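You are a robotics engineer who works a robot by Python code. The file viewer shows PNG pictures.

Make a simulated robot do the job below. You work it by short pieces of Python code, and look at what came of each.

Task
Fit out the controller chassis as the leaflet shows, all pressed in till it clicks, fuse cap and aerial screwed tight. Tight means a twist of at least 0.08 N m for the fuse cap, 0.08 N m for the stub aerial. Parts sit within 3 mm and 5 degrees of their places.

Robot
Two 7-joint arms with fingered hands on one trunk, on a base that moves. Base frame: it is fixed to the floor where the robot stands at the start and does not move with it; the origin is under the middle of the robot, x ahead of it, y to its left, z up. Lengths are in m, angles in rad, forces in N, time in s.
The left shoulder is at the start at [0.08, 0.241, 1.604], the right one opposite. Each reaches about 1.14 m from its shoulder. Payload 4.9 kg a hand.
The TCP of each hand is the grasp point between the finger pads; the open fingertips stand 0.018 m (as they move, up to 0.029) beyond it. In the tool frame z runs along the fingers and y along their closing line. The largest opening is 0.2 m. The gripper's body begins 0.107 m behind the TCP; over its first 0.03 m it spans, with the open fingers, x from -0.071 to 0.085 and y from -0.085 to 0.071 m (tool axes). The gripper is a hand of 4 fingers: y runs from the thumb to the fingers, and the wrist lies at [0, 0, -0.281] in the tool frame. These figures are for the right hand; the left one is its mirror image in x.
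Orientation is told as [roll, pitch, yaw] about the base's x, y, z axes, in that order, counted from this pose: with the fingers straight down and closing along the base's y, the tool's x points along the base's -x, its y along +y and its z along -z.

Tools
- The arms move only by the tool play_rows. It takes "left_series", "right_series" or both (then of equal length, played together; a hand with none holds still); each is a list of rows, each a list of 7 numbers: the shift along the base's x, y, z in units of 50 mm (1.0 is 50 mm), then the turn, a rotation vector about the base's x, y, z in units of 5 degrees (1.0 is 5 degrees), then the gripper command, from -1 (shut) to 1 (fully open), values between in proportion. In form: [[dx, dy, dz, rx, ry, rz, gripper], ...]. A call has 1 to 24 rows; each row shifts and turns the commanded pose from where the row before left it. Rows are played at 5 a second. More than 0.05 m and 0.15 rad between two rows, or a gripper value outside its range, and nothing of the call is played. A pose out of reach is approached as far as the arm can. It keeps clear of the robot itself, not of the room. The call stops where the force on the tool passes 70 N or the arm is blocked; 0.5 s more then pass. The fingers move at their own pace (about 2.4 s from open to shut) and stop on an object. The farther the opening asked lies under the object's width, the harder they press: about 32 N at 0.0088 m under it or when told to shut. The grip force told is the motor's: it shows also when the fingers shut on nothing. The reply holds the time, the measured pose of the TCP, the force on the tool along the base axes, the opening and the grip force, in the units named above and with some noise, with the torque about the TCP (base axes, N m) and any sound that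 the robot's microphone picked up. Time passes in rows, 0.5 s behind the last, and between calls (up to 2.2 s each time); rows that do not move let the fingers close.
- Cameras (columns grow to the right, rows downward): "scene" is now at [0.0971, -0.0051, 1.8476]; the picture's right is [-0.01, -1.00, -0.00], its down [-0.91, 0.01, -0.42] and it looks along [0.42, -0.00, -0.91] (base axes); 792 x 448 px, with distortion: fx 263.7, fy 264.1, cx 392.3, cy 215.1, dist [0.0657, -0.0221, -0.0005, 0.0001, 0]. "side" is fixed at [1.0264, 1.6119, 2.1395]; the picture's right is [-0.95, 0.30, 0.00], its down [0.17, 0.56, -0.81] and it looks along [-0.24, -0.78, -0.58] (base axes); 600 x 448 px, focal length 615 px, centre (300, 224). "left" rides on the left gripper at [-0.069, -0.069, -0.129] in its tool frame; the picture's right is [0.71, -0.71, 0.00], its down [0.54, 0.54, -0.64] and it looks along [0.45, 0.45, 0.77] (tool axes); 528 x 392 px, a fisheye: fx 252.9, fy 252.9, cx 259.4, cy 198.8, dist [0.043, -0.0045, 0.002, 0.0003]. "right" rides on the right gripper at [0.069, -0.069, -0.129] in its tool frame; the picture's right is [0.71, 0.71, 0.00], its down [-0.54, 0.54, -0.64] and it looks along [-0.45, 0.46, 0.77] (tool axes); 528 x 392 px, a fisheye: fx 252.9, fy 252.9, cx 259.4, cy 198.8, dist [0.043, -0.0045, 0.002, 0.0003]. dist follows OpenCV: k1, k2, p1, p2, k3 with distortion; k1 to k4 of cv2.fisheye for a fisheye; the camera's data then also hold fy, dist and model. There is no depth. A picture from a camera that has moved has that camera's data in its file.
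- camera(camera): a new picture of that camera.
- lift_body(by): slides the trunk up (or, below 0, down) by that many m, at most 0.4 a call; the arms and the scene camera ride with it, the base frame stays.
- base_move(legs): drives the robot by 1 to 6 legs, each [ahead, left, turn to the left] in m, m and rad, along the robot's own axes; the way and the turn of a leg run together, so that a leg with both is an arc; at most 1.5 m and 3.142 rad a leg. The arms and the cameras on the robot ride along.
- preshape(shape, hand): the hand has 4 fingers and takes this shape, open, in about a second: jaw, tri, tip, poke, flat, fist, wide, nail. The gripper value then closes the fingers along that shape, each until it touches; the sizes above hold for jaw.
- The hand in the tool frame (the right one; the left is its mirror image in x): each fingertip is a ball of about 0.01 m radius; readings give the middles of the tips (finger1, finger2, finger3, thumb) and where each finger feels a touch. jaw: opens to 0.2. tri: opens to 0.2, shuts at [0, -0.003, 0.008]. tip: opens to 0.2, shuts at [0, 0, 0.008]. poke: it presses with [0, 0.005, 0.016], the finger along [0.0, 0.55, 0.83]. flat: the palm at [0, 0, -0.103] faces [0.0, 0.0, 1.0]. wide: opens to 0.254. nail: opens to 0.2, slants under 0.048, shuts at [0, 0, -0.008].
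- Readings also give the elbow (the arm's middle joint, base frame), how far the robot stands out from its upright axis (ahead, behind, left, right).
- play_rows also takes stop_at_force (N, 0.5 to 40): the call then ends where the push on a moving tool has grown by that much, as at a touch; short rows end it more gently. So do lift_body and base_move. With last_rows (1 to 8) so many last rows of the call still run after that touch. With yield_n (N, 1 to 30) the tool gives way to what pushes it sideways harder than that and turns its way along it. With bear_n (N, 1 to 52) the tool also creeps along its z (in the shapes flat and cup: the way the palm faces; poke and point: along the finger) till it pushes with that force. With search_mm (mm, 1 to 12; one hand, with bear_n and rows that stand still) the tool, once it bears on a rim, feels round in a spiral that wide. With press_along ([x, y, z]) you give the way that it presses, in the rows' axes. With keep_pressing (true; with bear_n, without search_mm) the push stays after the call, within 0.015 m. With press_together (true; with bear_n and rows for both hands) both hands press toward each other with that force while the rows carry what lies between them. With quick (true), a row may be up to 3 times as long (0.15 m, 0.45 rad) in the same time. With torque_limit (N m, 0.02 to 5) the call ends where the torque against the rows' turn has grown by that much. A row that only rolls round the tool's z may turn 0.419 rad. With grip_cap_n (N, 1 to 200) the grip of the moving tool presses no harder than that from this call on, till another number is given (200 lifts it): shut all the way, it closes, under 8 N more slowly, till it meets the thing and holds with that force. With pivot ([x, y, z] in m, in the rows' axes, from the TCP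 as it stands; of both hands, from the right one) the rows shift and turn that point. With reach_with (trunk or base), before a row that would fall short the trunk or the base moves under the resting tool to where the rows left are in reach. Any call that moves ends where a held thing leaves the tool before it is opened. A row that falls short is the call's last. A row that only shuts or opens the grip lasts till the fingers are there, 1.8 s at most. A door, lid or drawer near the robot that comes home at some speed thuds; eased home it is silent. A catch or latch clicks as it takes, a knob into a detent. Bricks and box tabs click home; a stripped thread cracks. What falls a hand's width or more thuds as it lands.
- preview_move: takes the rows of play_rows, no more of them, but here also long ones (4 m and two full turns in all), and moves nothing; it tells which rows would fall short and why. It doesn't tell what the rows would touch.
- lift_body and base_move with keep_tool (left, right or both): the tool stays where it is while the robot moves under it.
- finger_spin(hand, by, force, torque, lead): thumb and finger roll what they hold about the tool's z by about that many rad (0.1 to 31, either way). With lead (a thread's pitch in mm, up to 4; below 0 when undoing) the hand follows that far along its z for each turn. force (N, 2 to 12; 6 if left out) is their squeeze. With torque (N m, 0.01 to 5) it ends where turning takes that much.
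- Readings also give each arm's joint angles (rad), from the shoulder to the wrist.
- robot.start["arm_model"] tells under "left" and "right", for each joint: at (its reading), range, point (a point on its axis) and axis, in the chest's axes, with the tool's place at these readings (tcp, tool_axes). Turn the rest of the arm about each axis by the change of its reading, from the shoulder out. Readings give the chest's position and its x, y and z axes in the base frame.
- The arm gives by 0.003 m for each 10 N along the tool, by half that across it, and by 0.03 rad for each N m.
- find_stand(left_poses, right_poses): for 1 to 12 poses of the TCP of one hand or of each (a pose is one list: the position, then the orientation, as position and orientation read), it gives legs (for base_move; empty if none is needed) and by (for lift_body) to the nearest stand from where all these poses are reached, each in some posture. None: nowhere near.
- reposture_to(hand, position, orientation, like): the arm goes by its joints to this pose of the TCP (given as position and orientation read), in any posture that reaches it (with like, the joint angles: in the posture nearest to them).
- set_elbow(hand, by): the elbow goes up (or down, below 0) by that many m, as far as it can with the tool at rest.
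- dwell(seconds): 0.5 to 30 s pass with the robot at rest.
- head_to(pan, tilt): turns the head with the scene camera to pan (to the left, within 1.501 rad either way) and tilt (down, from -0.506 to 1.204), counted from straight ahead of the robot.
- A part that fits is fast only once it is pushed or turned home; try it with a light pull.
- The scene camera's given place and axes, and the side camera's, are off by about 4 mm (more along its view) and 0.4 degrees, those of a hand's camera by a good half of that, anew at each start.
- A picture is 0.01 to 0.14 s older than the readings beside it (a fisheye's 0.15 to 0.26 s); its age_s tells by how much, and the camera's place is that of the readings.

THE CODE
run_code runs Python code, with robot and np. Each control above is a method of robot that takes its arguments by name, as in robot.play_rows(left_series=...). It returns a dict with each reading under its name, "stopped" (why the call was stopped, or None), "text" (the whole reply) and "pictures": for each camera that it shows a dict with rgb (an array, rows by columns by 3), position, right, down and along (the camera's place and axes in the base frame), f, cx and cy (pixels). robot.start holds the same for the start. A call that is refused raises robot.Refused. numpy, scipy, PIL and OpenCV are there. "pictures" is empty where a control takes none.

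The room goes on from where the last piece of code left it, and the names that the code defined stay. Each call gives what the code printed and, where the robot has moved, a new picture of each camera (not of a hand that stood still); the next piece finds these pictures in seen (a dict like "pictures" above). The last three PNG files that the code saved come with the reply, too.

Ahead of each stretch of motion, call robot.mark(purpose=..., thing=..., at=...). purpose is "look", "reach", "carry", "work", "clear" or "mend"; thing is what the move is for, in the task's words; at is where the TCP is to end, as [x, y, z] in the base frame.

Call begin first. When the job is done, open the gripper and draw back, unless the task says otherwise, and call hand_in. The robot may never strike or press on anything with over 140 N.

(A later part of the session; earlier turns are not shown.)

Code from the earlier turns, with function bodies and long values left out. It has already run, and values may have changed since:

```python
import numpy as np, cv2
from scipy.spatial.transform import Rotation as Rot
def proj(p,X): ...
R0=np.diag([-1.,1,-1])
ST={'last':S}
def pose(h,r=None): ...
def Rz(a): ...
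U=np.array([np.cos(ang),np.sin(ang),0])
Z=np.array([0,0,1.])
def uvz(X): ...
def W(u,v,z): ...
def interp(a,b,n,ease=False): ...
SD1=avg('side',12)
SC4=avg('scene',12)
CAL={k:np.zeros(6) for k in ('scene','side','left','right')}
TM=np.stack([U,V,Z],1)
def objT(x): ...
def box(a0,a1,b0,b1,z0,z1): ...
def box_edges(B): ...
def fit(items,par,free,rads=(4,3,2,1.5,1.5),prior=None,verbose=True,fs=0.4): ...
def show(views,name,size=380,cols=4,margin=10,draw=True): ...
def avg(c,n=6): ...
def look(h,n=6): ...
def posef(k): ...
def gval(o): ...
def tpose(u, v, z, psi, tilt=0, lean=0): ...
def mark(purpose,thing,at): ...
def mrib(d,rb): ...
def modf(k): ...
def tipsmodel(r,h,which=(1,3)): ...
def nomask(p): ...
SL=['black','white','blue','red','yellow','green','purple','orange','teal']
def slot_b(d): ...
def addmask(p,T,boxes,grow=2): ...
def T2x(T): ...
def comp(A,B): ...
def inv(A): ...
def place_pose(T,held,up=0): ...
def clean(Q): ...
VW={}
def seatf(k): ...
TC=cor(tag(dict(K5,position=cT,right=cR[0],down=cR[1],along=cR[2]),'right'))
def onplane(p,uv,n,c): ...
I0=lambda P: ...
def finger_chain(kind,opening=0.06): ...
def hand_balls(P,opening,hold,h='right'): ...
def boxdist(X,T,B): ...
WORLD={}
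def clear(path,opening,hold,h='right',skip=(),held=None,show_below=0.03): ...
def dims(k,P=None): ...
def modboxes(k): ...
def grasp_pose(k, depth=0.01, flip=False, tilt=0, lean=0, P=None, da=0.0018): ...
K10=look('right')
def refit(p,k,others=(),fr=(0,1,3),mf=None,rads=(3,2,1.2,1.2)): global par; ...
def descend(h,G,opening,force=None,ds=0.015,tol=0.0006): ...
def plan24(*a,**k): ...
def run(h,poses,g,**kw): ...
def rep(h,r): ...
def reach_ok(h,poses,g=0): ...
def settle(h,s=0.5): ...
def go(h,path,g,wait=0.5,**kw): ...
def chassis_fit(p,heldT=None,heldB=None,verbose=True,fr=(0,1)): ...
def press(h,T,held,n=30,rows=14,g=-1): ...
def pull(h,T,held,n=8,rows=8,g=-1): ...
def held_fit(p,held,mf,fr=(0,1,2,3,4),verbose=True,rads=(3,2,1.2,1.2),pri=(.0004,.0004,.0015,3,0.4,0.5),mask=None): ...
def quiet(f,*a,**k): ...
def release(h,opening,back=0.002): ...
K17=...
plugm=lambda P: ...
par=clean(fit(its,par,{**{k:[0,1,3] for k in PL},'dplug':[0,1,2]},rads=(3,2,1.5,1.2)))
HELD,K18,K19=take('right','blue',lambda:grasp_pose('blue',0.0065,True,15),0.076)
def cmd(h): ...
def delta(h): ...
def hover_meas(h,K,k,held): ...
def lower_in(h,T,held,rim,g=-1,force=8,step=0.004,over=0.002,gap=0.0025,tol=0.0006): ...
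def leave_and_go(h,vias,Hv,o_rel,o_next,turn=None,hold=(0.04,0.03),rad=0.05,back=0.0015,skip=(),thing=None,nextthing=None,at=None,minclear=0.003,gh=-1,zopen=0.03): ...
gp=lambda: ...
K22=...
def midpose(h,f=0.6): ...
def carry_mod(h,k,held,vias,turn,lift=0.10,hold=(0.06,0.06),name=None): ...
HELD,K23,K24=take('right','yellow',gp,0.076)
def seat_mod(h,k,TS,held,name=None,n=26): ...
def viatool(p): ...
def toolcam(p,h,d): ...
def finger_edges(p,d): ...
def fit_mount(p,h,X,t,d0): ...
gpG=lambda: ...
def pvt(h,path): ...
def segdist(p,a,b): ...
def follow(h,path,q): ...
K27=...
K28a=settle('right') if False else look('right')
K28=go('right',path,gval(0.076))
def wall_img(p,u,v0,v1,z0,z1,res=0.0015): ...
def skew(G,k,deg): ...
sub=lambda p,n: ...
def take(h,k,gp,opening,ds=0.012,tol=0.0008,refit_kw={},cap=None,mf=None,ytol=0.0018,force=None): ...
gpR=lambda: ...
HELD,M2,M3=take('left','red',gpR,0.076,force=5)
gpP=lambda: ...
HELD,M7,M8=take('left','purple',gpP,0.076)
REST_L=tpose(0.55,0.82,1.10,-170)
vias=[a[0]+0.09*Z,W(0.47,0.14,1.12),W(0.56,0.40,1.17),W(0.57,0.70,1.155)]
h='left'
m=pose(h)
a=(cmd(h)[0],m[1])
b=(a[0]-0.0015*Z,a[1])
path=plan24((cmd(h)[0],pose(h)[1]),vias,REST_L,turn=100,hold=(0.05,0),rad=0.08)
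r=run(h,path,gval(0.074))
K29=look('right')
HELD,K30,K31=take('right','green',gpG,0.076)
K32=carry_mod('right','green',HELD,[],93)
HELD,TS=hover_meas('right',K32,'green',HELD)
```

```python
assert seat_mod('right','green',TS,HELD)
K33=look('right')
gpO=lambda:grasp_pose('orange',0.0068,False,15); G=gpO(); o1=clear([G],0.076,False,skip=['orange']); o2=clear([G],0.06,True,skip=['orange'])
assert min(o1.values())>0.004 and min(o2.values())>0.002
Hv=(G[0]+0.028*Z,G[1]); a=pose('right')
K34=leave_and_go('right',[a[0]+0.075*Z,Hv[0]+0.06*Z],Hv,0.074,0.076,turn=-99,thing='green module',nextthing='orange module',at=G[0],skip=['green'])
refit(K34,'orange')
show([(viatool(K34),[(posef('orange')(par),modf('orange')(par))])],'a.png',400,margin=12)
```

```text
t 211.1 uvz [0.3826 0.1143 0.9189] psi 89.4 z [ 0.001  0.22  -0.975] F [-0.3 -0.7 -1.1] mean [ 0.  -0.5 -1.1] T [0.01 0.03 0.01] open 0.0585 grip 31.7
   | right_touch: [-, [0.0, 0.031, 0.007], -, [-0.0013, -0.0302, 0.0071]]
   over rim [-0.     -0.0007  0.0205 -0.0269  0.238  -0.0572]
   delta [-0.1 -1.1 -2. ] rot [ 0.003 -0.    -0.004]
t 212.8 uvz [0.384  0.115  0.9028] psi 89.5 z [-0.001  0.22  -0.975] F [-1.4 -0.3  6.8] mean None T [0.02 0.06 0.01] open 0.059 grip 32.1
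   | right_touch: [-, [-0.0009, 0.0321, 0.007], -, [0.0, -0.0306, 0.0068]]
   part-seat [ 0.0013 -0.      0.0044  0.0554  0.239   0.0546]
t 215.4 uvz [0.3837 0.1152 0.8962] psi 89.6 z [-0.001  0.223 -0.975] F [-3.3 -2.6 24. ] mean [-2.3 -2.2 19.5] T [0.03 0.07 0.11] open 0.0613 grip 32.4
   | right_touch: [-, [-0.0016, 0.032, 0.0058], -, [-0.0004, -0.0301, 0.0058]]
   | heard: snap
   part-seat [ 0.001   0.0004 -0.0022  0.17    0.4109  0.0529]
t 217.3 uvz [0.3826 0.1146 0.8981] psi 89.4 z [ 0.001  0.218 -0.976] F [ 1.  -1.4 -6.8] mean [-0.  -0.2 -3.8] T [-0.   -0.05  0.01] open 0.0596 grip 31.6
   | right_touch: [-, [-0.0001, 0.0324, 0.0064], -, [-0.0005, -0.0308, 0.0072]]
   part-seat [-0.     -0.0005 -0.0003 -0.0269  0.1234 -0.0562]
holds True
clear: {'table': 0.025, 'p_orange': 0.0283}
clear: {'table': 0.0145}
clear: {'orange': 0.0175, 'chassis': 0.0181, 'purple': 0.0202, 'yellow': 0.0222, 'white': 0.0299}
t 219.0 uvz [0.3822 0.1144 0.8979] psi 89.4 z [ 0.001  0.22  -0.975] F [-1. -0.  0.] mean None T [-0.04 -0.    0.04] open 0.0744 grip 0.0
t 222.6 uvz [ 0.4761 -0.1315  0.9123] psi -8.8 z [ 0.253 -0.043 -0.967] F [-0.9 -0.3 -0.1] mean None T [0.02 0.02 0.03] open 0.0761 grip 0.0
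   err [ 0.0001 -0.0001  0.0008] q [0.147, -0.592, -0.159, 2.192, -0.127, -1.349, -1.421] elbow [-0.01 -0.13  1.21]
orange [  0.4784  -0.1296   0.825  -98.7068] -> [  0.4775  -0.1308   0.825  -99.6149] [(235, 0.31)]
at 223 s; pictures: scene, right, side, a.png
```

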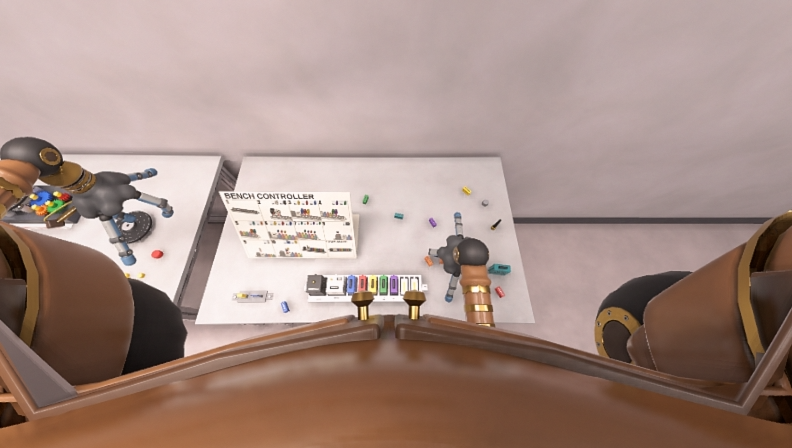

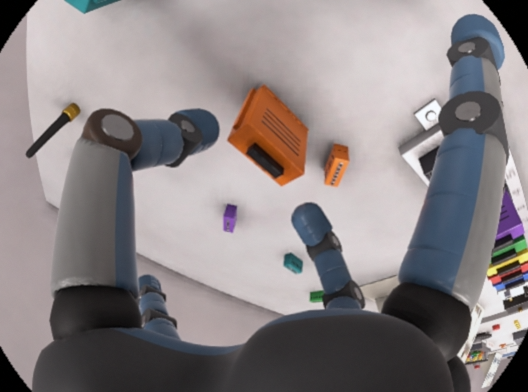

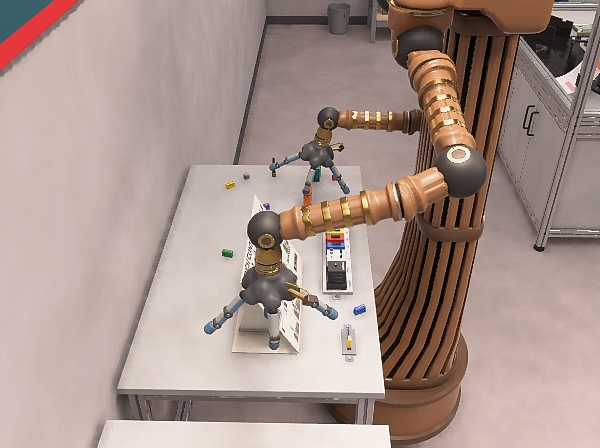

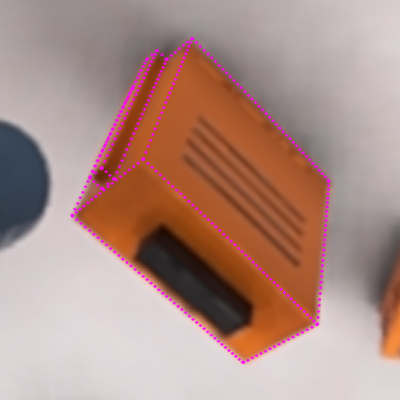

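```python
def midpose(h,f=0.75):
    m=pose(h); c=cmd(h); return (m[0]*(1-f)+c[0]*f,m[1])
def lower_in(h,T,held,rim,g=-1,force=8,step=0.004,over=0.002,gap=0.003,tol=0.0006):
    m=pose(h); c=cmd(h); f=np.array([0.5,0.5,0.9]); a=(m[0]*(1-f)+c[0]*f,m[1]); P1=place_pose(T,held,rim+gap)
    if np.linalg.norm(Rot.from_matrix(P1[1]@a[1].T).as_rotvec())<0.009: P1=(P1[0]+(comp(P1,held)[0]-comp((P1[0],a[1]),held)[0]),a[1])
    r=run(h,[a]+interp(a,P1,max(2,int(np.ceil(np.linalg.norm(a[0]-P1[0])/0.006))))+[P1]*2,g)
    a=pose(h); d=T2x(comp(a,held))-T2x(T); print('   over rim',d); delta(h)
    e=-W(d[0],d[1],0); e=e*0.6 if np.linalg.norm(e)>tol else e*0
    b=(a[0]+e,a[1]); P2=(b[0]-(d[2]+over)*Z,a[1])
    path=[a]+([b,b] if e.any() else [])+interp(b,P2,int(np.ceil((d[2]+over)/step)))
    r=run(h,path,g,stop_at_force=force); d=T2x(comp(pose(h),held))-T2x(T); print('   part-seat',d); return d
HELD,K35,K36=take('right','orange',gpO,0.076)
assert 0.055<ST['last']['right_opening']<0.063
K37=carry_mod('right','orange',HELD,[],99)
HELD,TS=hover_meas('right',K37,'orange',HELD)
assert seat_mod('right','orange',TS,HELD)
K38=look('right')
```

```text
t 224.8 uvz [ 0.4757 -0.1314  0.8841] psi -9.2 z [ 0.256 -0.037 -0.966] F [-1.1 -0.1 -0.1] mean [ 0.1  0.1 -0. ] T [-0.04 -0.    0.01] open 0.0761 grip 0.0
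orange [  0.4775  -0.1308   0.825  -99.6149] -> [  0.4777  -0.1293   0.825  -99.8239] [(278, 0.35)]
   to go (tool) [0.0005 0.0007 0.0002] dpsi -0.6
   delta [0.6 0.7 0.3] rot [-0.003  0.001  0.002]
t 226.3 uvz [ 0.4756 -0.1315  0.8837] psi -9.2 z [ 0.256 -0.037 -0.966] F [ 0.1 -0.1  0. ] mean [ 0.  -0.3 -0.1] T [ 0.01 -0.03 -0.01] open 0.0583 grip 32.1
   | right_touch: [-, [0.0002, 0.0316, 0.0078], -, [0.0002, -0.0295, 0.007]]
orange [  0.4777  -0.1293   0.825  -99.8239] -> [  0.4777  -0.1293   0.825  -99.5806] [(202, 0.21)]
   after closing, off (tool) [ 0.0003  0.0008 -0.0002]
clear: {'chassis': 0.008, 'purple': 0.0146, 'table': 0.0146, 'p_orange': 0.0289}
t 230.2 uvz [0.3831 0.039  0.9285] psi 90.1 z [-0.007  0.257 -0.966] F [-0.4 -0.3 -1.1] mean None T [-0.02 -0.03 -0.03] open 0.058 grip 31.8
   | right_touch: [-, [0.0012, 0.0311, 0.0076], -, [0.0001, -0.0291, 0.0068]]
   err [ 0.0007 -0.0008  0.002 ] q [-0.471, -0.55, -0.063, 2.215, 0.195, -1.534, -2.602] elbow [ 0.03 -0.24  1.21]
   delta [ 0.3 -1.3  1.8] rot [-0.003 -0.005 -0.002]
held [ 0.3804  0.0408  0.8675 -0.2575 -0.1151  0.1102] change [-0.0001 -0.     -0.      0.9866 -0.0072  0.    ] [(242, 0.31)]
chassis shift [ 0.0007 -0.0002  0.      0.    ] [(914, 0.46)]
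module-slot [-0.0003 -0.0008  0.0312  0.7796 -0.1223  0.1102]
t 231.6 uvz [0.3834 0.0387 0.9228] psi 89.6 z [-0.003  0.257 -0.966] F [-0.5 -0.6 -0.8] mean [ 0.4  0.1 -1.4] T [ 0.   -0.01  0.01] open 0.058 grip 31.9
   | right_touch: [-, [0.0008, 0.0322, 0.0076], -, [0.0, -0.0292, 0.0069]]
   over rim [ 0.0002 -0.0013  0.0254  0.2916 -0.1237 -0.0005]
   delta [ 0.3 -1.4  1.8] rot [-0.007 -0.007  0.004]
t 234.1 uvz [0.3839 0.0405 0.9035] psi 89.6 z [-0.003  0.256 -0.967] F [-0.3  0.2 -3.2] mean None T [ 0.   -0.01 -0.03] open 0.0583 grip 32.1
   | right_touch: [-, [0.0009, 0.0316, 0.0064], -, [-0.0001, -0.0304, 0.0076]]
   | stopped in row 9 (right hand): the force on the tool changed by as much as was asked; the commanded pose now lies on the row's line, as far along as the tool got
   part-seat [ 0.0006  0.0005  0.0061  0.2916 -0.181   0.0002]
t 236.6 uvz [0.3835 0.0407 0.8943] psi 89.3 z [ 0.001  0.264 -0.965] F [-2.1 -3.9 24.7] mean [-2.2 -3.2 18.7] T [-0.02  0.03  0.08] open 0.0606 grip 32.2
   | right_touch: [-, [-0.0003, 0.0328, 0.0063], -, [0.0001, -0.0291, 0.0072]]
   | heard: snap
   part-seat [ 0.0004  0.0012 -0.0031  0.0175  0.2753 -0.1714]
t 238.4 uvz [0.3836 0.0406 0.898 ] psi 89.4 z [-0.     0.261 -0.965] F [ 0.7 -2.8 -8. ] mean [ 0.4 -1.  -3.4] T [ 0.01 -0.03 -0.02] open 0.0586 grip 32.0
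   | right_touch: [-, [0.001, 0.0318, 0.0065], -, [-0.0004, -0.0291, 0.0079]]
   part-seat [ 0.0005  0.0009  0.0006  0.0899  0.1041 -0.114 ]
holds True
at 238 s; pictures: scene, right, side
```

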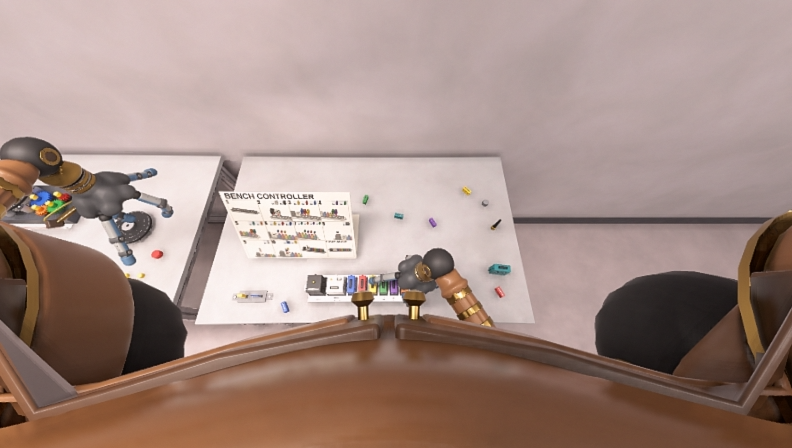

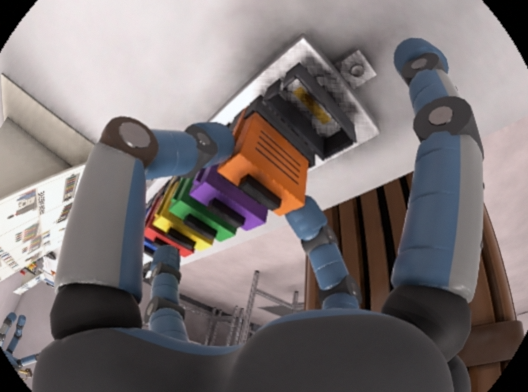

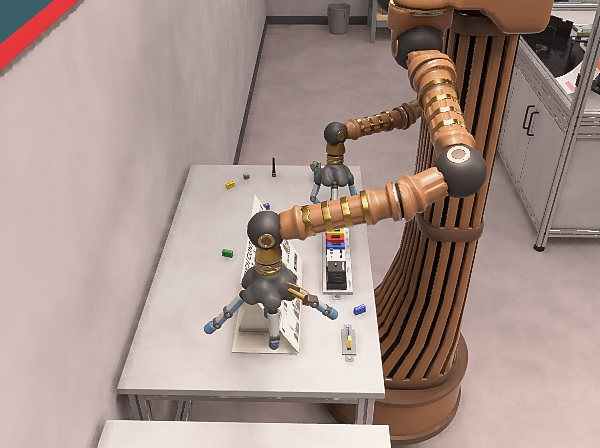

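```python
def cyl_model(segs,c,n=14):
    """segs: (r0,r1,z0,z1); c: camera position in the object's frame"""
    E=[];Bx=[]; az=np.arctan2(c[1],c[0]); D=np.hypot(c[0],c[1])
    for i,(r0,r1,z0,z1) in enumerate(segs):
        al=np.arccos(min(0.999,r0/max(D,1e-6))); pt=lambda a,r,z:np.array([r*np.cos(a),r*np.sin(a),z])
        E+=[(pt(az+s*al,r0,z0),pt(az+s*al,r1,z1)) for s in (-1,1)]
        t=np.linspace(az-al,az+al,n//2+1); E+=[(pt(t[j],r0,z0),pt(t[j+1],r0,z0)) for j in range(n//2)]
        t=np.linspace(0,2*np.pi,n+1)+az; E+=[(pt(t[j],r1,z1),pt(t[j+1],r1,z1)) for j in range(n)]
        if i>0: q=min(r0,r1)*0.85; Bx.append(box(-q,q,-q,q,z0+3e-4,z1-3e-4))
    return E,Bx
def aer_segs(P): d=P['daer']; return [(d[0],d[0],0,d[1]),(d[2],d[3],d[1],d[4])]
def cap_segs(P): d=P['dcap']; return [(d[0],d[0],0,d[1])]
def cylf(p,pf,sf): 
    def f(P):
        o,R=pf(P); return cyl_model(sf(P),R.T@(p['position']-o))
    return f
par['aerial']=np.array([0.622,-0.328,0.8226,0]); par['daer']=np.array([0.007,0.012,0.0045,0.004,0.09]); par['cap']=np.array([0.735,-0.311,0.8226,0]); par['dcap']=np.array([0.011,0.016])
AV=[VW['RT1'],VW['RT3'],viatool(K27),viatool(K28a),viatool(K34),SC4]; CV=[VW['RT1'],VW['K1'],VW['K2'],viatool(K10),viatool(K22),SC4]
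its=[(p,posef('aerial'),cylf(p,posef('aerial'),aer_segs)) for p in AV]+[(p,posef('cap'),cylf(p,posef('cap'),cap_segs)) for p in CV]
par=clean(fit(its,par,{'aerial':[0,1],'cap':[0,1]},rads=(5,4,3),verbose=False))
par=clean(fit(its,par,{'aerial':[0,1],'cap':[0,1],'daer':range(5),'dcap':[0,1]},rads=(4,3,2,1.5,1.2)))
show([(it[0],[(it[1](par),it[2](par))]) for it in its]+[(nomask(p),[(posef('teal')(par),modf('teal')(par))]) for p in (viatool(K28),SD1,SC4)],'a.png',260,5,margin=5)
```

```text
res [(71, 0.39), (54, 0.37), (65, 0.17), (56, 0.27), (84, 0.17), (47, 0.4), (24, 0.34), (27, 0.19), (33, 0.34), (26, 0.32), (32, 0.36), (23, 0.27)]
aerial [ 0.6212 -0.3304  0.8226  0.    ] sd [0.0001 0.0001]
cap [ 0.733  -0.3121  0.8226  0.    ] sd [0.0001 0.0001]
daer [0.0075 0.0162 0.0063 0.0035 0.0934] sd [0.0001 0.0003 0.0001 0.0001 0.0004]
dcap [0.0126 0.0177] sd [0.0001 0.0002]
at 238 s; pictures: a.png
```

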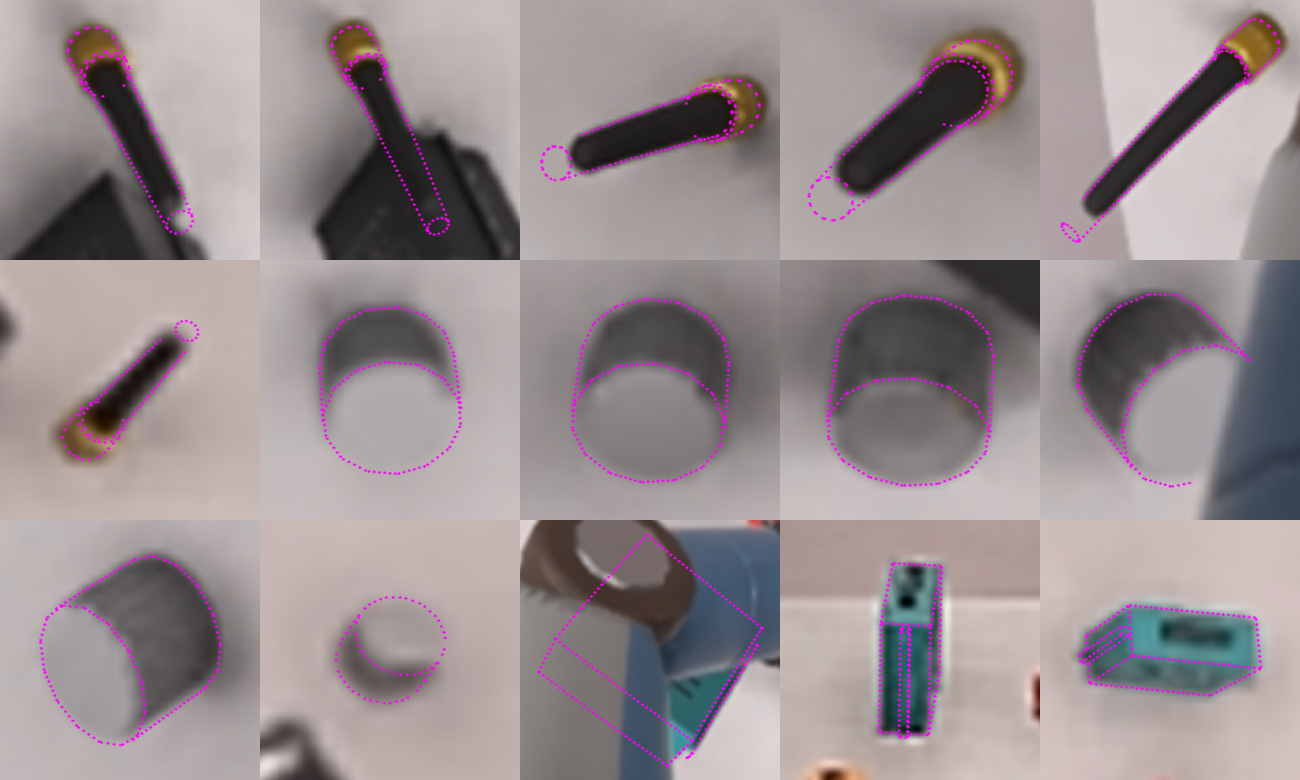

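```python
par['daer']=np.array([0.0085,0.013,0.006,0.004,0.083])
its=[(p,posef('aerial'),cylf(p,posef('aerial'),aer_segs)) for p in AV[2:]+AV[:1]]
par=clean(fit(its,par,{'aerial':[0,1],'daer':range(5)},rads=(2,1.5,1.2)))
WORLD['aerial']=(posef('aerial')(par),[box(-.009,.009,-.009,.009,0,0.015),box(-.0065,.0065,-.0065,.0065,0,0.087)]); WORLD['cap']=(posef('cap')(par),[box(-.0125,.0125,-.0125,.0125,0,0.018)])
gpT=lambda:grasp_pose('teal',0.0068,True,14); G=gpT(); o1=clear([G],0.076,False,skip=['teal']); o2=clear([G],0.06,True,skip=['teal'])
assert min(o1.values())>0.006 and min(o2.values())>0.002
Hv=(G[0]+0.028*Z,G[1]); a=pose('right')
K39=leave_and_go('right',[a[0]+0.085*Z,Hv[0]+0.08*Z-0.015*U],Hv,0.074,0.076,turn=-95,hold=(0.04,0.06),thing='orange module',nextthing='teal module',at=G[0],skip=['orange'],minclear=0.008)
refit(K39,'teal')
show([(viatool(K39),[(posef('teal')(par),modf('teal')(par))])],'a.png',400,margin=12)
```

```text
res [(67, 0.24), (59, 0.63), (89, 0.18), (44, 0.25), (61, 0.21)]
aerial [ 0.6208 -0.3301  0.8226  0.    ] sd [0.0001 0.0001]
daer [0.0089 0.0154 0.0062 0.0041 0.0817] sd [0.0001 0.0003 0.0001 0.0001 0.0004]
clear: {'aerial': 0.0162, 'table': 0.0275}
clear: {'table': 0.0165}
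clear: {'aerial': 0.0162, 'teal': 0.0175, 'purple': 0.0194, 'chassis': 0.0251}
t 240.1 uvz [0.3832 0.041  0.8977] psi 89.4 z [-0.     0.261 -0.965] F [-0.6 -0.1  0.1] mean None T [ 0.   -0.01  0.01] open 0.0747 grip 0.1
t 244.8 uvz [ 0.443  -0.3145  0.9104] psi -5.3 z [-0.243  0.023 -0.97 ] F [ 0.4 -0.1 -0.4] mean None T [0.02 0.02 0.01] open 0.0745 grip 0.0
   err [-0.0012  0.0006 -0.0011] q [-0.761, -0.475, 0.859, 1.967, 0.377, -1.881, -1.478] elbow [ 0.1  -0.31  1.19]
teal [ 0.4421 -0.3165  0.825  84.739 ] -> [ 0.4407 -0.316   0.825  83.2874] [(152, 0.22)]
at 245 s; pictures: scene, right, side, a.png
```

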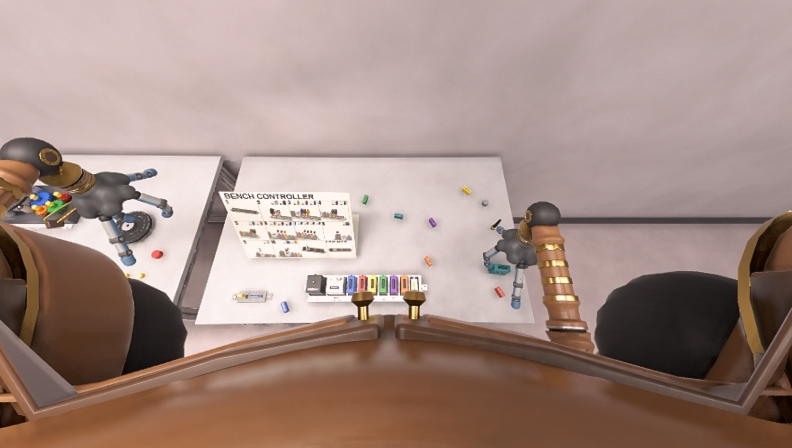

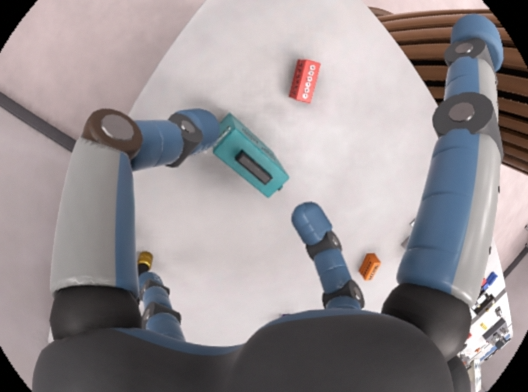

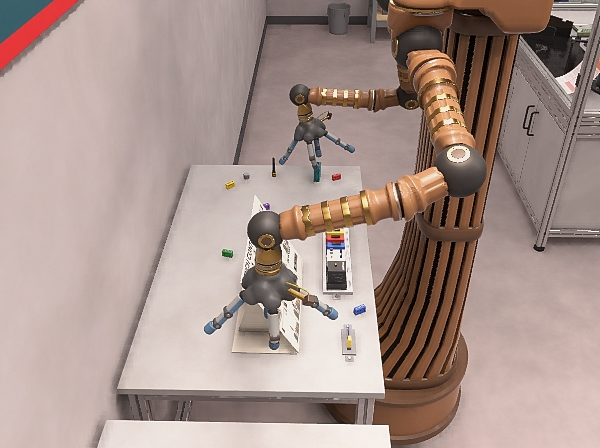

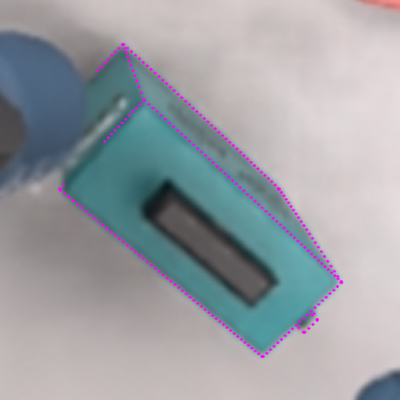

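```python
refit(K39,'p_red',mf=plugm)
HELD,K40,K41=take('right','teal',gpT,0.076)
assert 0.055<ST['last']['right_opening']<0.063
K42=carry_mod('right','teal',HELD,[],-83)
HELD,TS=hover_meas('right',K42,'teal',HELD)
assert seat_mod('right','teal',TS,HELD)
K43=look('right')
```

```text
p_red [ 0.3641 -0.3108  0.8226 28.7866] -> [ 0.3631 -0.3105  0.8226 26.6896] [(78, 0.24)]
t 246.9 uvz [ 0.4446 -0.3146  0.8848] psi -6.7 z [-0.237  0.026 -0.971] F [ 0.2  0.8 -0.7] mean [ 0.  -0.1 -0.3] T [-0.01 -0.    0.02] open 0.0745 grip 0.1
teal [ 0.4407 -0.316   0.825  83.2874] -> [ 0.4426 -0.3151  0.825  83.401 ] [(180, 0.25)]
   to go (tool) [-0.0002  0.001   0.001 ] dpsi 0.1
   delta [1.7 0.3 0.7] rot [-0.001 -0.    -0.001]
t 248.5 uvz [ 0.4445 -0.3145  0.8845] psi -6.7 z [-0.237  0.026 -0.971] F [0.6 0.8 0.2] mean [ 0.3  0.  -0. ] T [-0.02  0.   -0.02] open 0.0582 grip 32.2
   | right_touch: [-, [0.0013, 0.0311, 0.0079], -, [0.0001, -0.0299, 0.0073]]
teal [ 0.4426 -0.3151  0.825  83.401 ] -> [ 0.443  -0.3151  0.825  83.5081] [(146, 0.41)]
   after closing, off (tool) [-0.0007  0.001   0.0005]
clear: {'chassis': 0.008, 'orange': 0.0146, 'table': 0.0168}
t 252.0 uvz [0.382  0.0033 0.9259] psi -90.0 z [-0.006  0.241 -0.971] F [-0.   0.6 -1.1] mean None T [-0.01 -0.01 -0.01] open 0.0582 grip 31.7
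   | right_touch: [-, [-0.0002, 0.0301, 0.0082], -, [0.0004, -0.0294, 0.0072]]
   err [ 0.0016  0.0009 -0.0014] q [-0.604, -0.592, 0.075, 2.231, 0.25, -1.513, 0.557] elbow [ 0.03 -0.28  1.21]
   delta [ 1.8  1.7 -1.2] rot [-0.003  0.     0.006]
held [0.3813 0.0046 0.8641 0.2275 0.1151 0.1107] change [ 0.      0.      0.0003  0.028  -0.0124  0.    ] [(137, 0.28)]
chassis shift [0.0001 0.0009 0.     0.    ] [(915, 0.44)]
module-slot [0.0014 0.0001 0.0282 0.3059 0.1027 0.1107]
t 253.3 uvz [0.3809 0.0036 0.9219] psi -90.0 z [-0.004  0.241 -0.971] F [-0.   0.7 -1.8] mean [ 0.2  0.4 -1.2] T [ 0.02 -0.03  0.  ] open 0.0582 grip 31.3
   | right_touch: [-, [0.0004, 0.031, 0.0076], -, [0.0, -0.0306, 0.0071]]
   over rim [0.0001 0.0006 0.0241 0.3059 0.1027 0.1107]
   delta [ 1.   1.4 -0.3] rot [-0.003  0.     0.007]
t 255.2 uvz [0.3816 0.0024 0.9018] psi -90.0 z [-0.004  0.241 -0.971] F [-0.5 -0.6 -1.2] mean None T [ 0.01 -0.05  0.03] open 0.0586 grip 32.2
   | right_touch: [-, [0.0006, 0.0313, 0.0071], -, [-0.0003, -0.0306, 0.0071]]
   | stopped in row 6 (right hand): the force on the tool changed by as much as was asked; the commanded pose now lies on the row's line, as far along as the tool got
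   part-seat [ 0.0008 -0.0006  0.004   0.3059  0.1027  0.1107]
t 257.8 uvz [0.381  0.002  0.8935] psi -90.0 z [-0.005  0.245 -0.969] F [ 0.1 -2.1 24.3] mean [-1.1 -1.8 18.8] T [ 0.02  0.15 -0.04] open 0.0608 grip 32.3
   | right_touch: [-, [0.0006, 0.0316, 0.0072], -, [-0.0001, -0.0305, 0.0061]]
   | heard: snap
   part-seat [ 0.0002 -0.0008 -0.0043  0.32    0.3894  0.1648]
t 259.6 uvz [0.3811 0.0022 0.8976] psi -90.0 z [-0.001  0.24  -0.971] F [ 1.3  0.  -7.1] mean [ 2.1 -0.2 -3.2] T [-0.01 -0.06 -0.01] open 0.0595 grip 32.2
   | right_touch: [-, [-0.0002, 0.0305, 0.0069], -, [-0.0006, -0.0313, 0.0077]]
   part-seat [ 0.0005 -0.0009 -0.0002  0.322   0.0445 -0.0558]
holds True
at 260 s; pictures: scene, right, side
```

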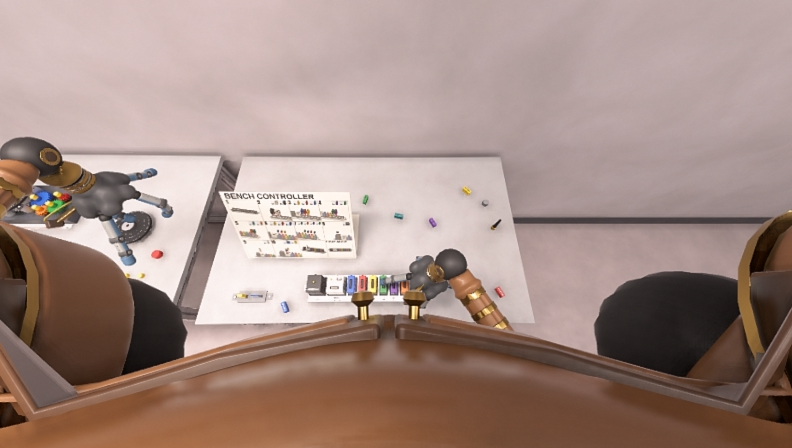

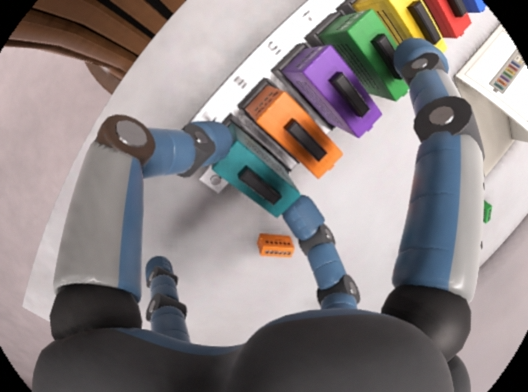

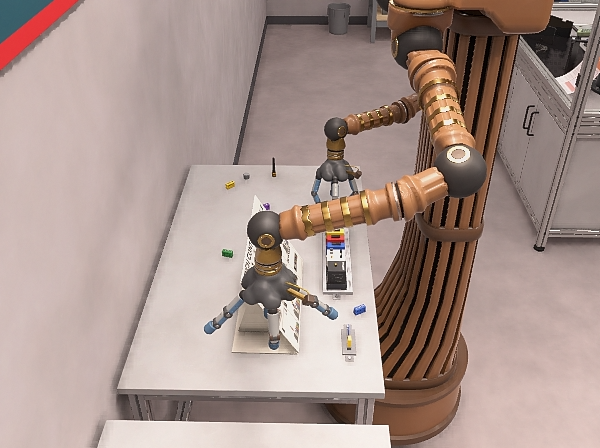

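```python
def mhead(P):
    d=P['dmod']; e=P['dhead']; E,Bx=mrib(d,P['drib']); Hb=box(e[0]-e[1]/2,e[0]+e[1]/2,e[4]-e[2]/2,e[4]+e[2]/2,d[2],d[2]+e[3])
    return E+box_edges(Hb),Bx+[Hb]
par['dhead']=np.array([0.003,0.029,0.007,0.006,0.0])
HV=[(K18,'blue'),(K17,'blue'),(K23,'yellow'),(K35,'orange'),(K40,'teal'),(K30,'green'),(M7,'purple'),(M2,'red')]
P=dict(par); its=[]; fr={}
for i,(K,k) in enumerate(HV):
    P['h%d'%i]=T2x(posef(k)(par)); its.append((viatool(K),(lambda i:lambda P:objT(P['h%d'%i]))(i),mhead)); fr['h%d'%i]=[0,1,3]
P=clean(fit([(a_,b_,modf('blue')) for a_,b_,c_ in its],P,fr,rads=(3,2,1.2),verbose=False))
P=clean(fit(its,P,{'dhead':[0,1,2,3]},rads=(4,3,2),verbose=False))
P=fit(its,P,{**fr,'dhead':range(5),'dmod':[0,1,2]},rads=(2,1.5,1.2),verbose=False); print(P['dhead'],P['dmod'],P['_res']); par['dhead']=P['dhead']
show([(it[0],[(it[1](P),(box_edges(mhead(P)[1][-1]),mhead(P)[1]))]) for it in its],'a.png',300,4,margin=8)
```

```text
[-0.0001  0.0294  0.0073  0.0078  0.    ] [0.0568 0.0236 0.0597] [(247, 0.18), (214, 0.24), (366, 0.28), (358, 0.24), (248, 0.27), (340, 0.2), (260, 0.33), (302, 0.39)]
at 260 s; pictures: a.png
```

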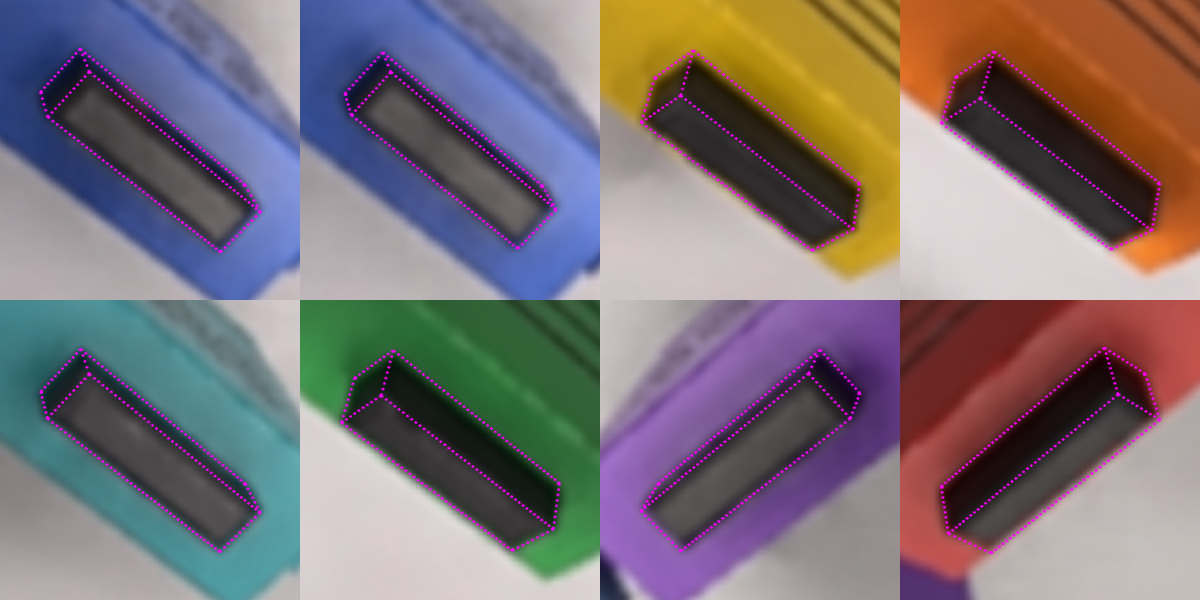

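```python
par['dmod']=np.array([0.057,0.0236,0.060]); par['dhead'][0]=0
_mb=modboxes
def modboxes(k):
    if k[:2]=='p_': return plugm(par)[1]
    if k in('black','white'): return _mb(k)
    d=dims(k); return [box(-d[0]/2,d[0]/2+0.0036,-d[1]/2,d[1]/2,0,d[2]),box(-.0147,.0147,-.0037,.0037,d[2],d[2]+0.008)]
for k in SL: WORLD[k]=(seatf(k)(par),modboxes(k))
WORLD['holder']=((W(0.352,0.59,0.8226),TM),[box(-0.022,0.022,-0.065,0.065,0,0.06)])
def plug_grasp(k,depth=0.0065,lean=0,flip=False,P=None):
    # crosswise pinch; lean>0 moves the wrist toward the plug's -b (right) side
    P=P or par; o,R=posef(k)(P); ballc=o+R@np.array([0,0,P['dplug'][2]-depth])
    Rt=R@Rot.from_rotvec(np.radians([lean,0,0])).as_matrix()@Rz(np.pi if flip else 0)@R0
    return ballc-Rt@np.array([0,0,0.008]),Rt
def plug_seat(k,P=None):
    P=P or par; o,R=seatf(k[2:])(P); return o+P['dmod'][2]*Z,R
gpl=lambda:plug_grasp('p_blue'); G=gpl(); o1=clear([G],0.032,False,skip=['p_blue']); o2=clear([G],0.012,True,skip=['p_blue'])
Hh=comp(inv(G),posef('p_blue')(par)); clear([place_pose(plug_seat('p_blue'),Hh,-0.002)],0.011,True,skip=['p_blue']); clear([place_pose(plug_seat('p_blue'),Hh,0)],0.019,False,skip=['p_blue'])
Hv=(G[0]+0.026*Z,G[1]); a=pose('right')
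K44=leave_and_go('right',[a[0]+0.085*Z,W(0.36,0.36,0.99),Hv[0]+0.07*Z],Hv,0.074,0.032,turn=119,hold=(0.04,0.06),thing='teal module',nextthing='blue plug',at=G[0],skip=['teal'],minclear=0.006)
refit(K44,'p_blue',mf=plugm); print(ST['last']['right_fingertips'])
show([(nomask(viatool(K44)),[(posef('p_blue')(par),plugm(par)),(pose('right'),tipsmodel(ST['last'],'right'))])],'a.png',600,margin=12)
```

```text
clear: {'table': 0.0045, 'black': 0.0149, 'holder': 0.0268, 'chassis': 0.0294}
clear: {'table': 0.0045, 'holder': 0.0143, 'black': 0.0203}
clear: {'blue': 0.0026, 'red': 0.0066, 'white': 0.0071, 'leaflet': 0.0264}
clear: {'white': 0.0058, 'red': 0.006, 'blue': 0.0064, 'leaflet': 0.0107}
clear: {'black': 0.0115, 'orange': 0.0204, 'chassis': 0.0251}
t 261.3 uvz [0.3798 0.0027 0.8963] psi -90.0 z [-0.004  0.242 -0.97 ] F [0.1 0.4 0.2] mean None T [-0.02 -0.05  0.  ] open 0.0739 grip 0.0
t 265.6 uvz [0.3126 0.4726 0.8723] psi 29.1 z [-0.001 -0.    -1.   ] F [0.3 0.1 0.1] mean None T [-0.03 -0.02 -0.02] open 0.0313 grip 0.0
   err [-0.0001  0.0009  0.0012] q [-1.162, 0.449, -0.372, 1.096, 0.161, -1.513, -0.578] elbow [0.28 0.06 1.22]
p_blue [ 0.3131  0.4714  0.8226 29.3197] -> [ 0.3112  0.4724  0.8226 28.0597] [(90, 0.29)]
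[[0.1457, 0.0004, -0.0129], [-0.0005, 0.026, 0.0077], [-0.1467, 0.0003, -0.0135], [-0.0007, -0.0264, 0.0082]]
at 266 s; pictures: scene, right, side, a.png
```

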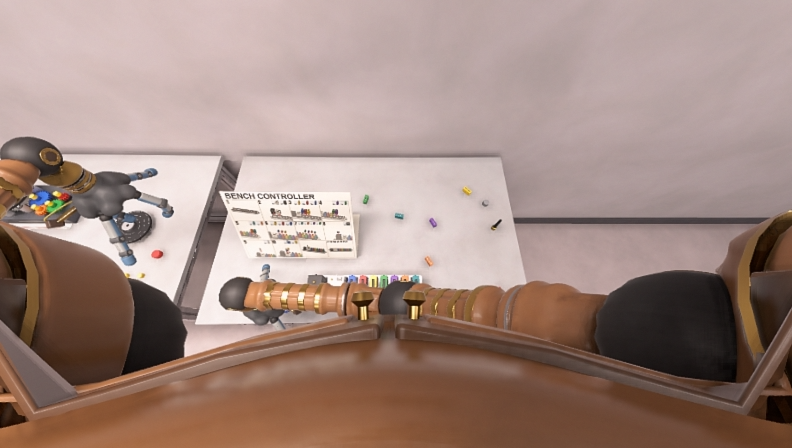

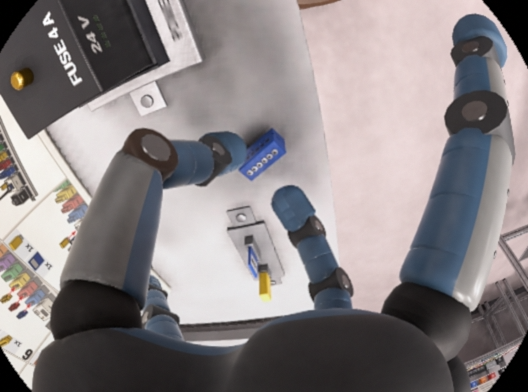

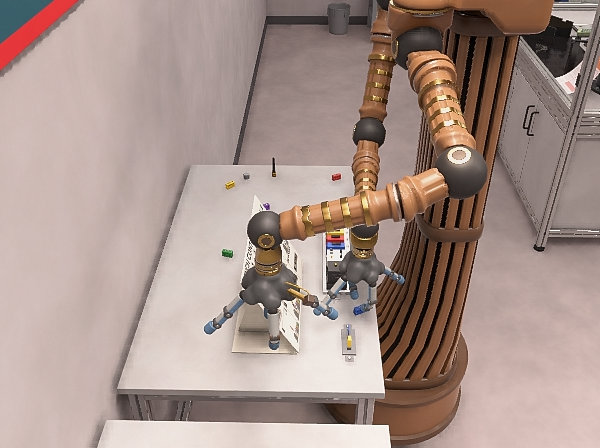

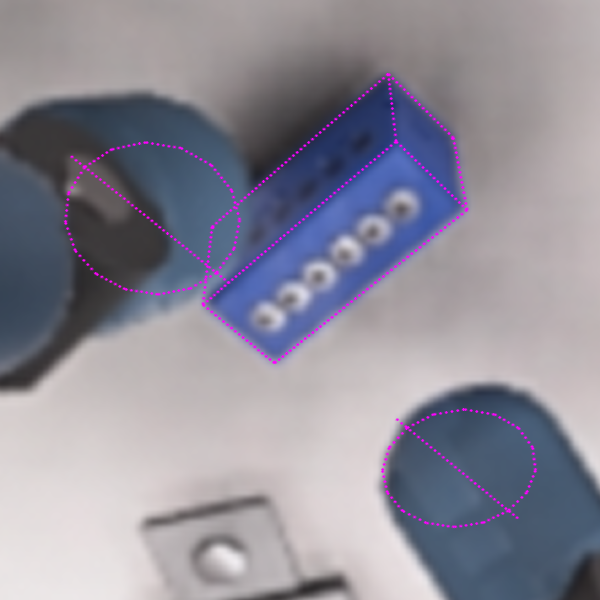

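```python
print('thumb joints',onplane(TC,(218,150),(1,0,0),0.011),onplane(TC,(151,146),(1,0,0),0.013))
def handmask(p,r,rad=None,far=True):
    h=p['cam']; o,R=pose(h,r); m=np.zeros(p['rgb'].shape[:2],np.uint8); p['tool']=(o,R); c=toolcam(p,h,CAL[h])
    def ball(X,rr):
        d=np.linalg.norm(X-c['position']); q=proj(c,X)
        if np.all(abs(q)<3000): cv2.circle(m,(int(round(q[0])),int(round(q[1]))),int(253*1.05*np.arcsin(min(0.99,rr/d))+1.5),1,-1)
    for i,tp in enumerate(np.array(r[h+'_fingertips'])):
        e=np.array([(1 if h=='right' else -1,0),(0,1),(-1 if h=='right' else 1,0),(0,-1)][i]); rt=tp[:2]@e
        if i%2: ch=finger_chain('p',2*(rt-0.01))
        else: f=np.clip((rt-0.1155)/0.0305,0,1); ch=finger_chain('hold')*(1-f)+finger_chain('free')*f
        ch=ch.copy(); ch[0]=[rt,tp[2]]
        for j in range(3):
            if i==1 and not far and j==0: continue
            for s in np.linspace(0,1,10):
                q=ch[j]*(1-s)+ch[j+1]*s; ball(np.array([e[0]*q[0],e[1]*q[0],q[1]]),np.interp(j+s,[0,0.5,1,2,3],[0.0118,0.0135,0.0145,0.017,0.021]))
    ball(np.array([0,0,-0.135]),0.047)
    yy,xx=np.mgrid[:m.shape[0],:m.shape[1]]; m[np.hypot(xx-259.4,yy-198.8)>290]=1
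    p['mask']=m>0; p['rd']=r; return p
def look(h,n=6): return handmask(avg(h,n),ST['last'],far=ST['last'][h+'_opening']>0.045)
K44=handmask(K44,K44['rd'],far=False)
HELD,K45,K46=take('right','p_blue',gpl,0.032,mf=plugm,tol=0.0015,ytol=0.0012,ds=0.01)
print(ST['last']['right_fingertips'],HELD[0])
im=np.where(K46['mask'][...,None],K46['rgb']//2+np.array([90,0,0],np.uint8),K46['rgb']).astype(np.uint8)
show([(viatool(K46),[(posef('p_blue')(par),plugm(par))]),(dict(viatool(K46),rgb=im),[(posef('p_blue')(par),plugm(par))])],'a.png',500,margin=25)
```

```text
thumb joints [ 0.011  -0.0398 -0.018 ] [ 0.013  -0.0673 -0.0511]
t 267.7 uvz [0.3122 0.4728 0.8434] psi 28.2 z [-0.002  0.002 -1.   ] F [1.2 0.6 0.1] mean [-0.2 -0.  -0.1] T [ 0.03  0.02 -0.01] open 0.0313 grip 0.2
p_blue [ 0.3112  0.4724  0.8226 28.0597] -> [ 0.311   0.4725  0.8226 28.1771] [(120, 0.25)]
   to go (tool) [ 0.0012  0.0002 -0.0017] dpsi -0.0
   delta [ 0.9  0.8 -1.5] rot [ 0.003  0.    -0.003]
t 269.7 uvz [0.3104 0.4717 0.8451] psi 28.2 z [-0.002  0.002 -1.   ] F [ 0.  -0.4 -0.6] mean [-0.1 -0.1  0.3] T [ 0.03  0.   -0.03] open 0.0096 grip 32.2
   | right_touch: [-, [0.0002, 0.0085, 0.008], -, [-0.0005, -0.0046, 0.0071]]
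p_blue [ 0.311   0.4725  0.8226 28.1771] -> [ 0.3104  0.4734  0.8226 29.0906] [(70, 0.24)]
   after closing, off (tool) [-0.0007  0.0014 -0.    ]
[[0.1357, -0.0002, -0.0057], [-0.0002, 0.0148, 0.0078], [-0.1354, -0.0001, -0.0051], [0.0005, -0.0117, 0.0075]] [-0.0008  0.0014  0.0225]
at 270 s; pictures: scene, right, side, a.png
```

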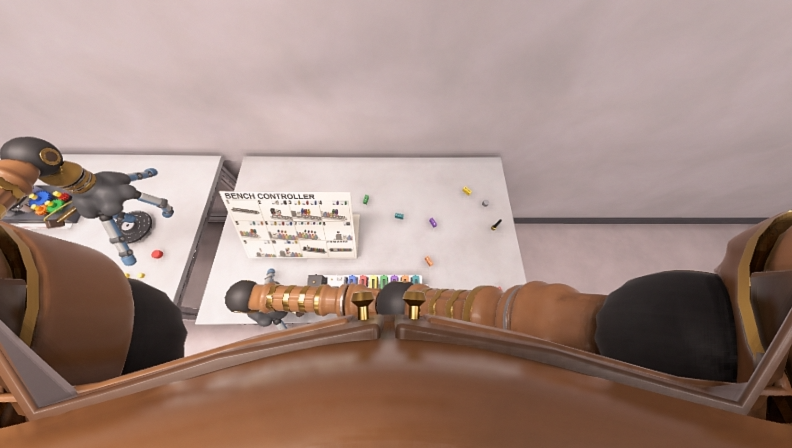

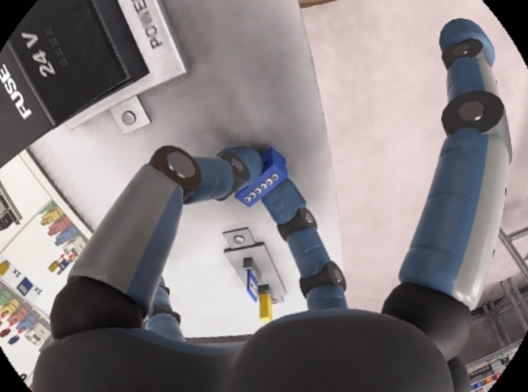

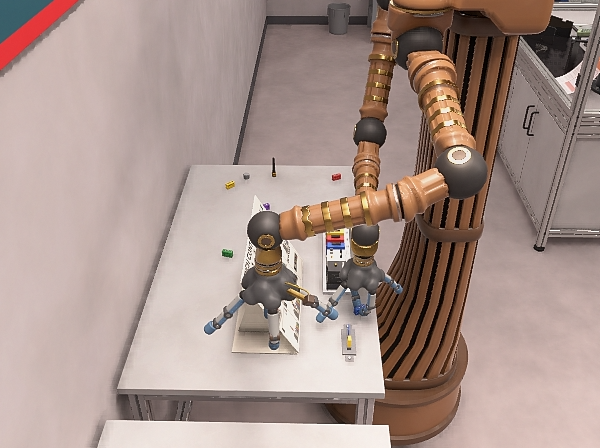

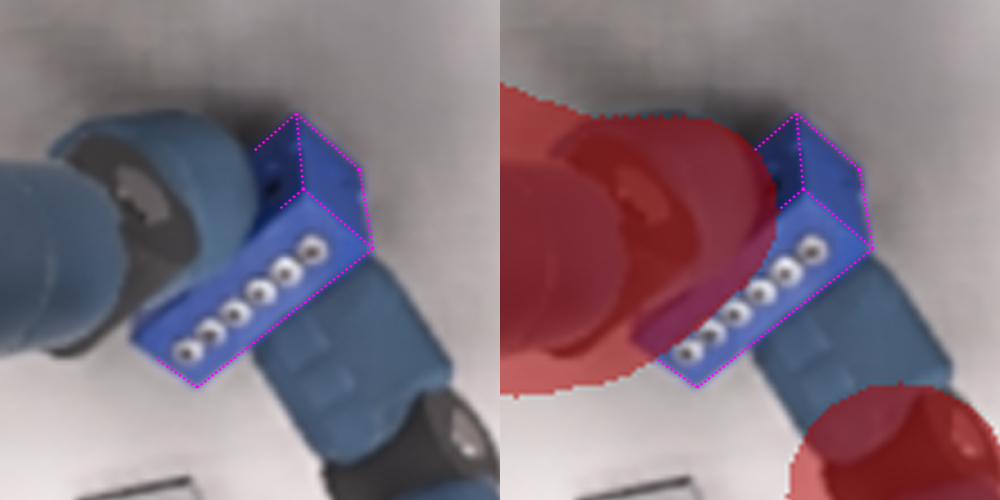

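```python
PLUGGED=[]
def carry_plug(k,held,vias,turn=None,zc=0.955,up=0.016,hold=(0.04,0.03),h='right'):
    a=(cmd(h)[0],pose(h)[1]); H=place_pose(plug_seat(k),held,up)
    path=plan24(a,[W(*uvz(a[0])[:2],zc)]+vias+[W(*uvz(H[0])[:2],max(zc,H[0][2]+0.03))],H,turn=turn,hold=hold,rad=0.05)
    o=clear(path,0.008,True,h,skip=[k],held=(held,modboxes(k)[0])); assert min(o.values())>0.002
    mark('carry',k[2:]+' plug',H[0]-up*Z); K=go(h,path,-1); delta(h); return K
def plug_meas(K,k,held,name='a.png'):
    held=held_fit(K,held,plugm,pri=(.0005,.0012,.0008,3,0.7,1.0),fr=(0,1,2,3,4,5)); Th=comp(K['tool'],held)
    pm=addmask(viatool(K),Th,modboxes(k),2); i=SL.index(k[2:]); near=[m for m in SL[max(2,i-2):i+3]]
    def mf(P):
        E=[];Bx=[]; bs=slot_b(P['dch'])[0]
        for m in near:
            e,bx=mhead(P); off=np.array([0,bs[SL.index(m)]-bs[i],0]); 
            if 'p_'+m in PLUGGED:
                pb=plugm(P)[1][0]+[0,0,P['dmod'][2]]; e=mrib(P['dmod'],P['drib'])[0]+box_edges(pb); bx=bx+[pb]
            E+=[(a+off,b+off) for a,b in e if max(a[2],b[2])>0.03]; Bx+=[B+off for B in bx]
        return E,Bx+[box(-0.033,0.033,-0.3,0.3,0,0.0205)]
    P=dict(par,h=T2x(seatf(k[2:])(par)))
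    q=fit([(pm,lambda P:objT(P['h']),mf)],P,{'h':[0,1,2]},rads=(3,2,1.2),prior={'h':[.002,.002,.0003]},verbose=False)
    o,R=objT(q['h']); TS=(o+par['dmod'][2]*Z,R); print('modules shift',(q['h']-P['h'])[:3],q['_res'],'plug-seat',T2x(Th)-T2x(TS))
    own=mf(par); own=([e for e in own[0] if abs(e[0][1])<0.06 and e[0][2]>0.05],own[1])
    if name: show([(pm,[((o,R),own)]),(viatool(K),[(Th,plugm(par))])],name,450,margin=10)
    return held,TS
K47=carry_plug('p_blue',HELD,[])
HELD,TS=plug_meas(K47,'p_blue',HELD); print(ST['last']['right_fingertips'])
```

```text
clear: {'table': 0.0057, 'blue': 0.0086, 'holder': 0.0139, 'red': 0.0194, 'white': 0.0214, 'black': 0.0224}
t 272.1 uvz [0.3793 0.2311 0.9319] psi -1.0 z [-0.003  0.001 -1.   ] F [0.7 0.5 0.1] mean None T [0.04 0.01 0.02] open 0.0095 grip 31.8
   | right_touch: [-, [0.0, 0.009, 0.0081], -, [-0.0002, -0.005, 0.0071]]
   err [-0.0002 -0.0004 -0.0026] q [-0.888, -0.068, -0.234, 1.88, -0.014, -1.808, -0.428] elbow [ 0.2  -0.14  1.16]
   delta [ 0.  -0.1 -2.9] rot [0.024 0.002 0.   ]
held [ 0.3798  0.232   0.9096 -0.0728 -0.1146  0.0018] change [-0.     -0.      0.     -0.1604 -0.0256  0.0382] [(70, 0.24)]
modules shift [ 0.0009 -0.0005  0.0004] [(342, 0.37)] plug-seat [-0.001   0.0001  0.013  -0.1828 -0.1401  0.0399]
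[[0.1156, 0.0004, 0.0066], [-0.0002, 0.0148, 0.0078], [-0.119, 0.0004, 0.006], [0.0005, -0.0117, 0.0075]]
at 273 s; pictures: scene, right, side, a.png
```

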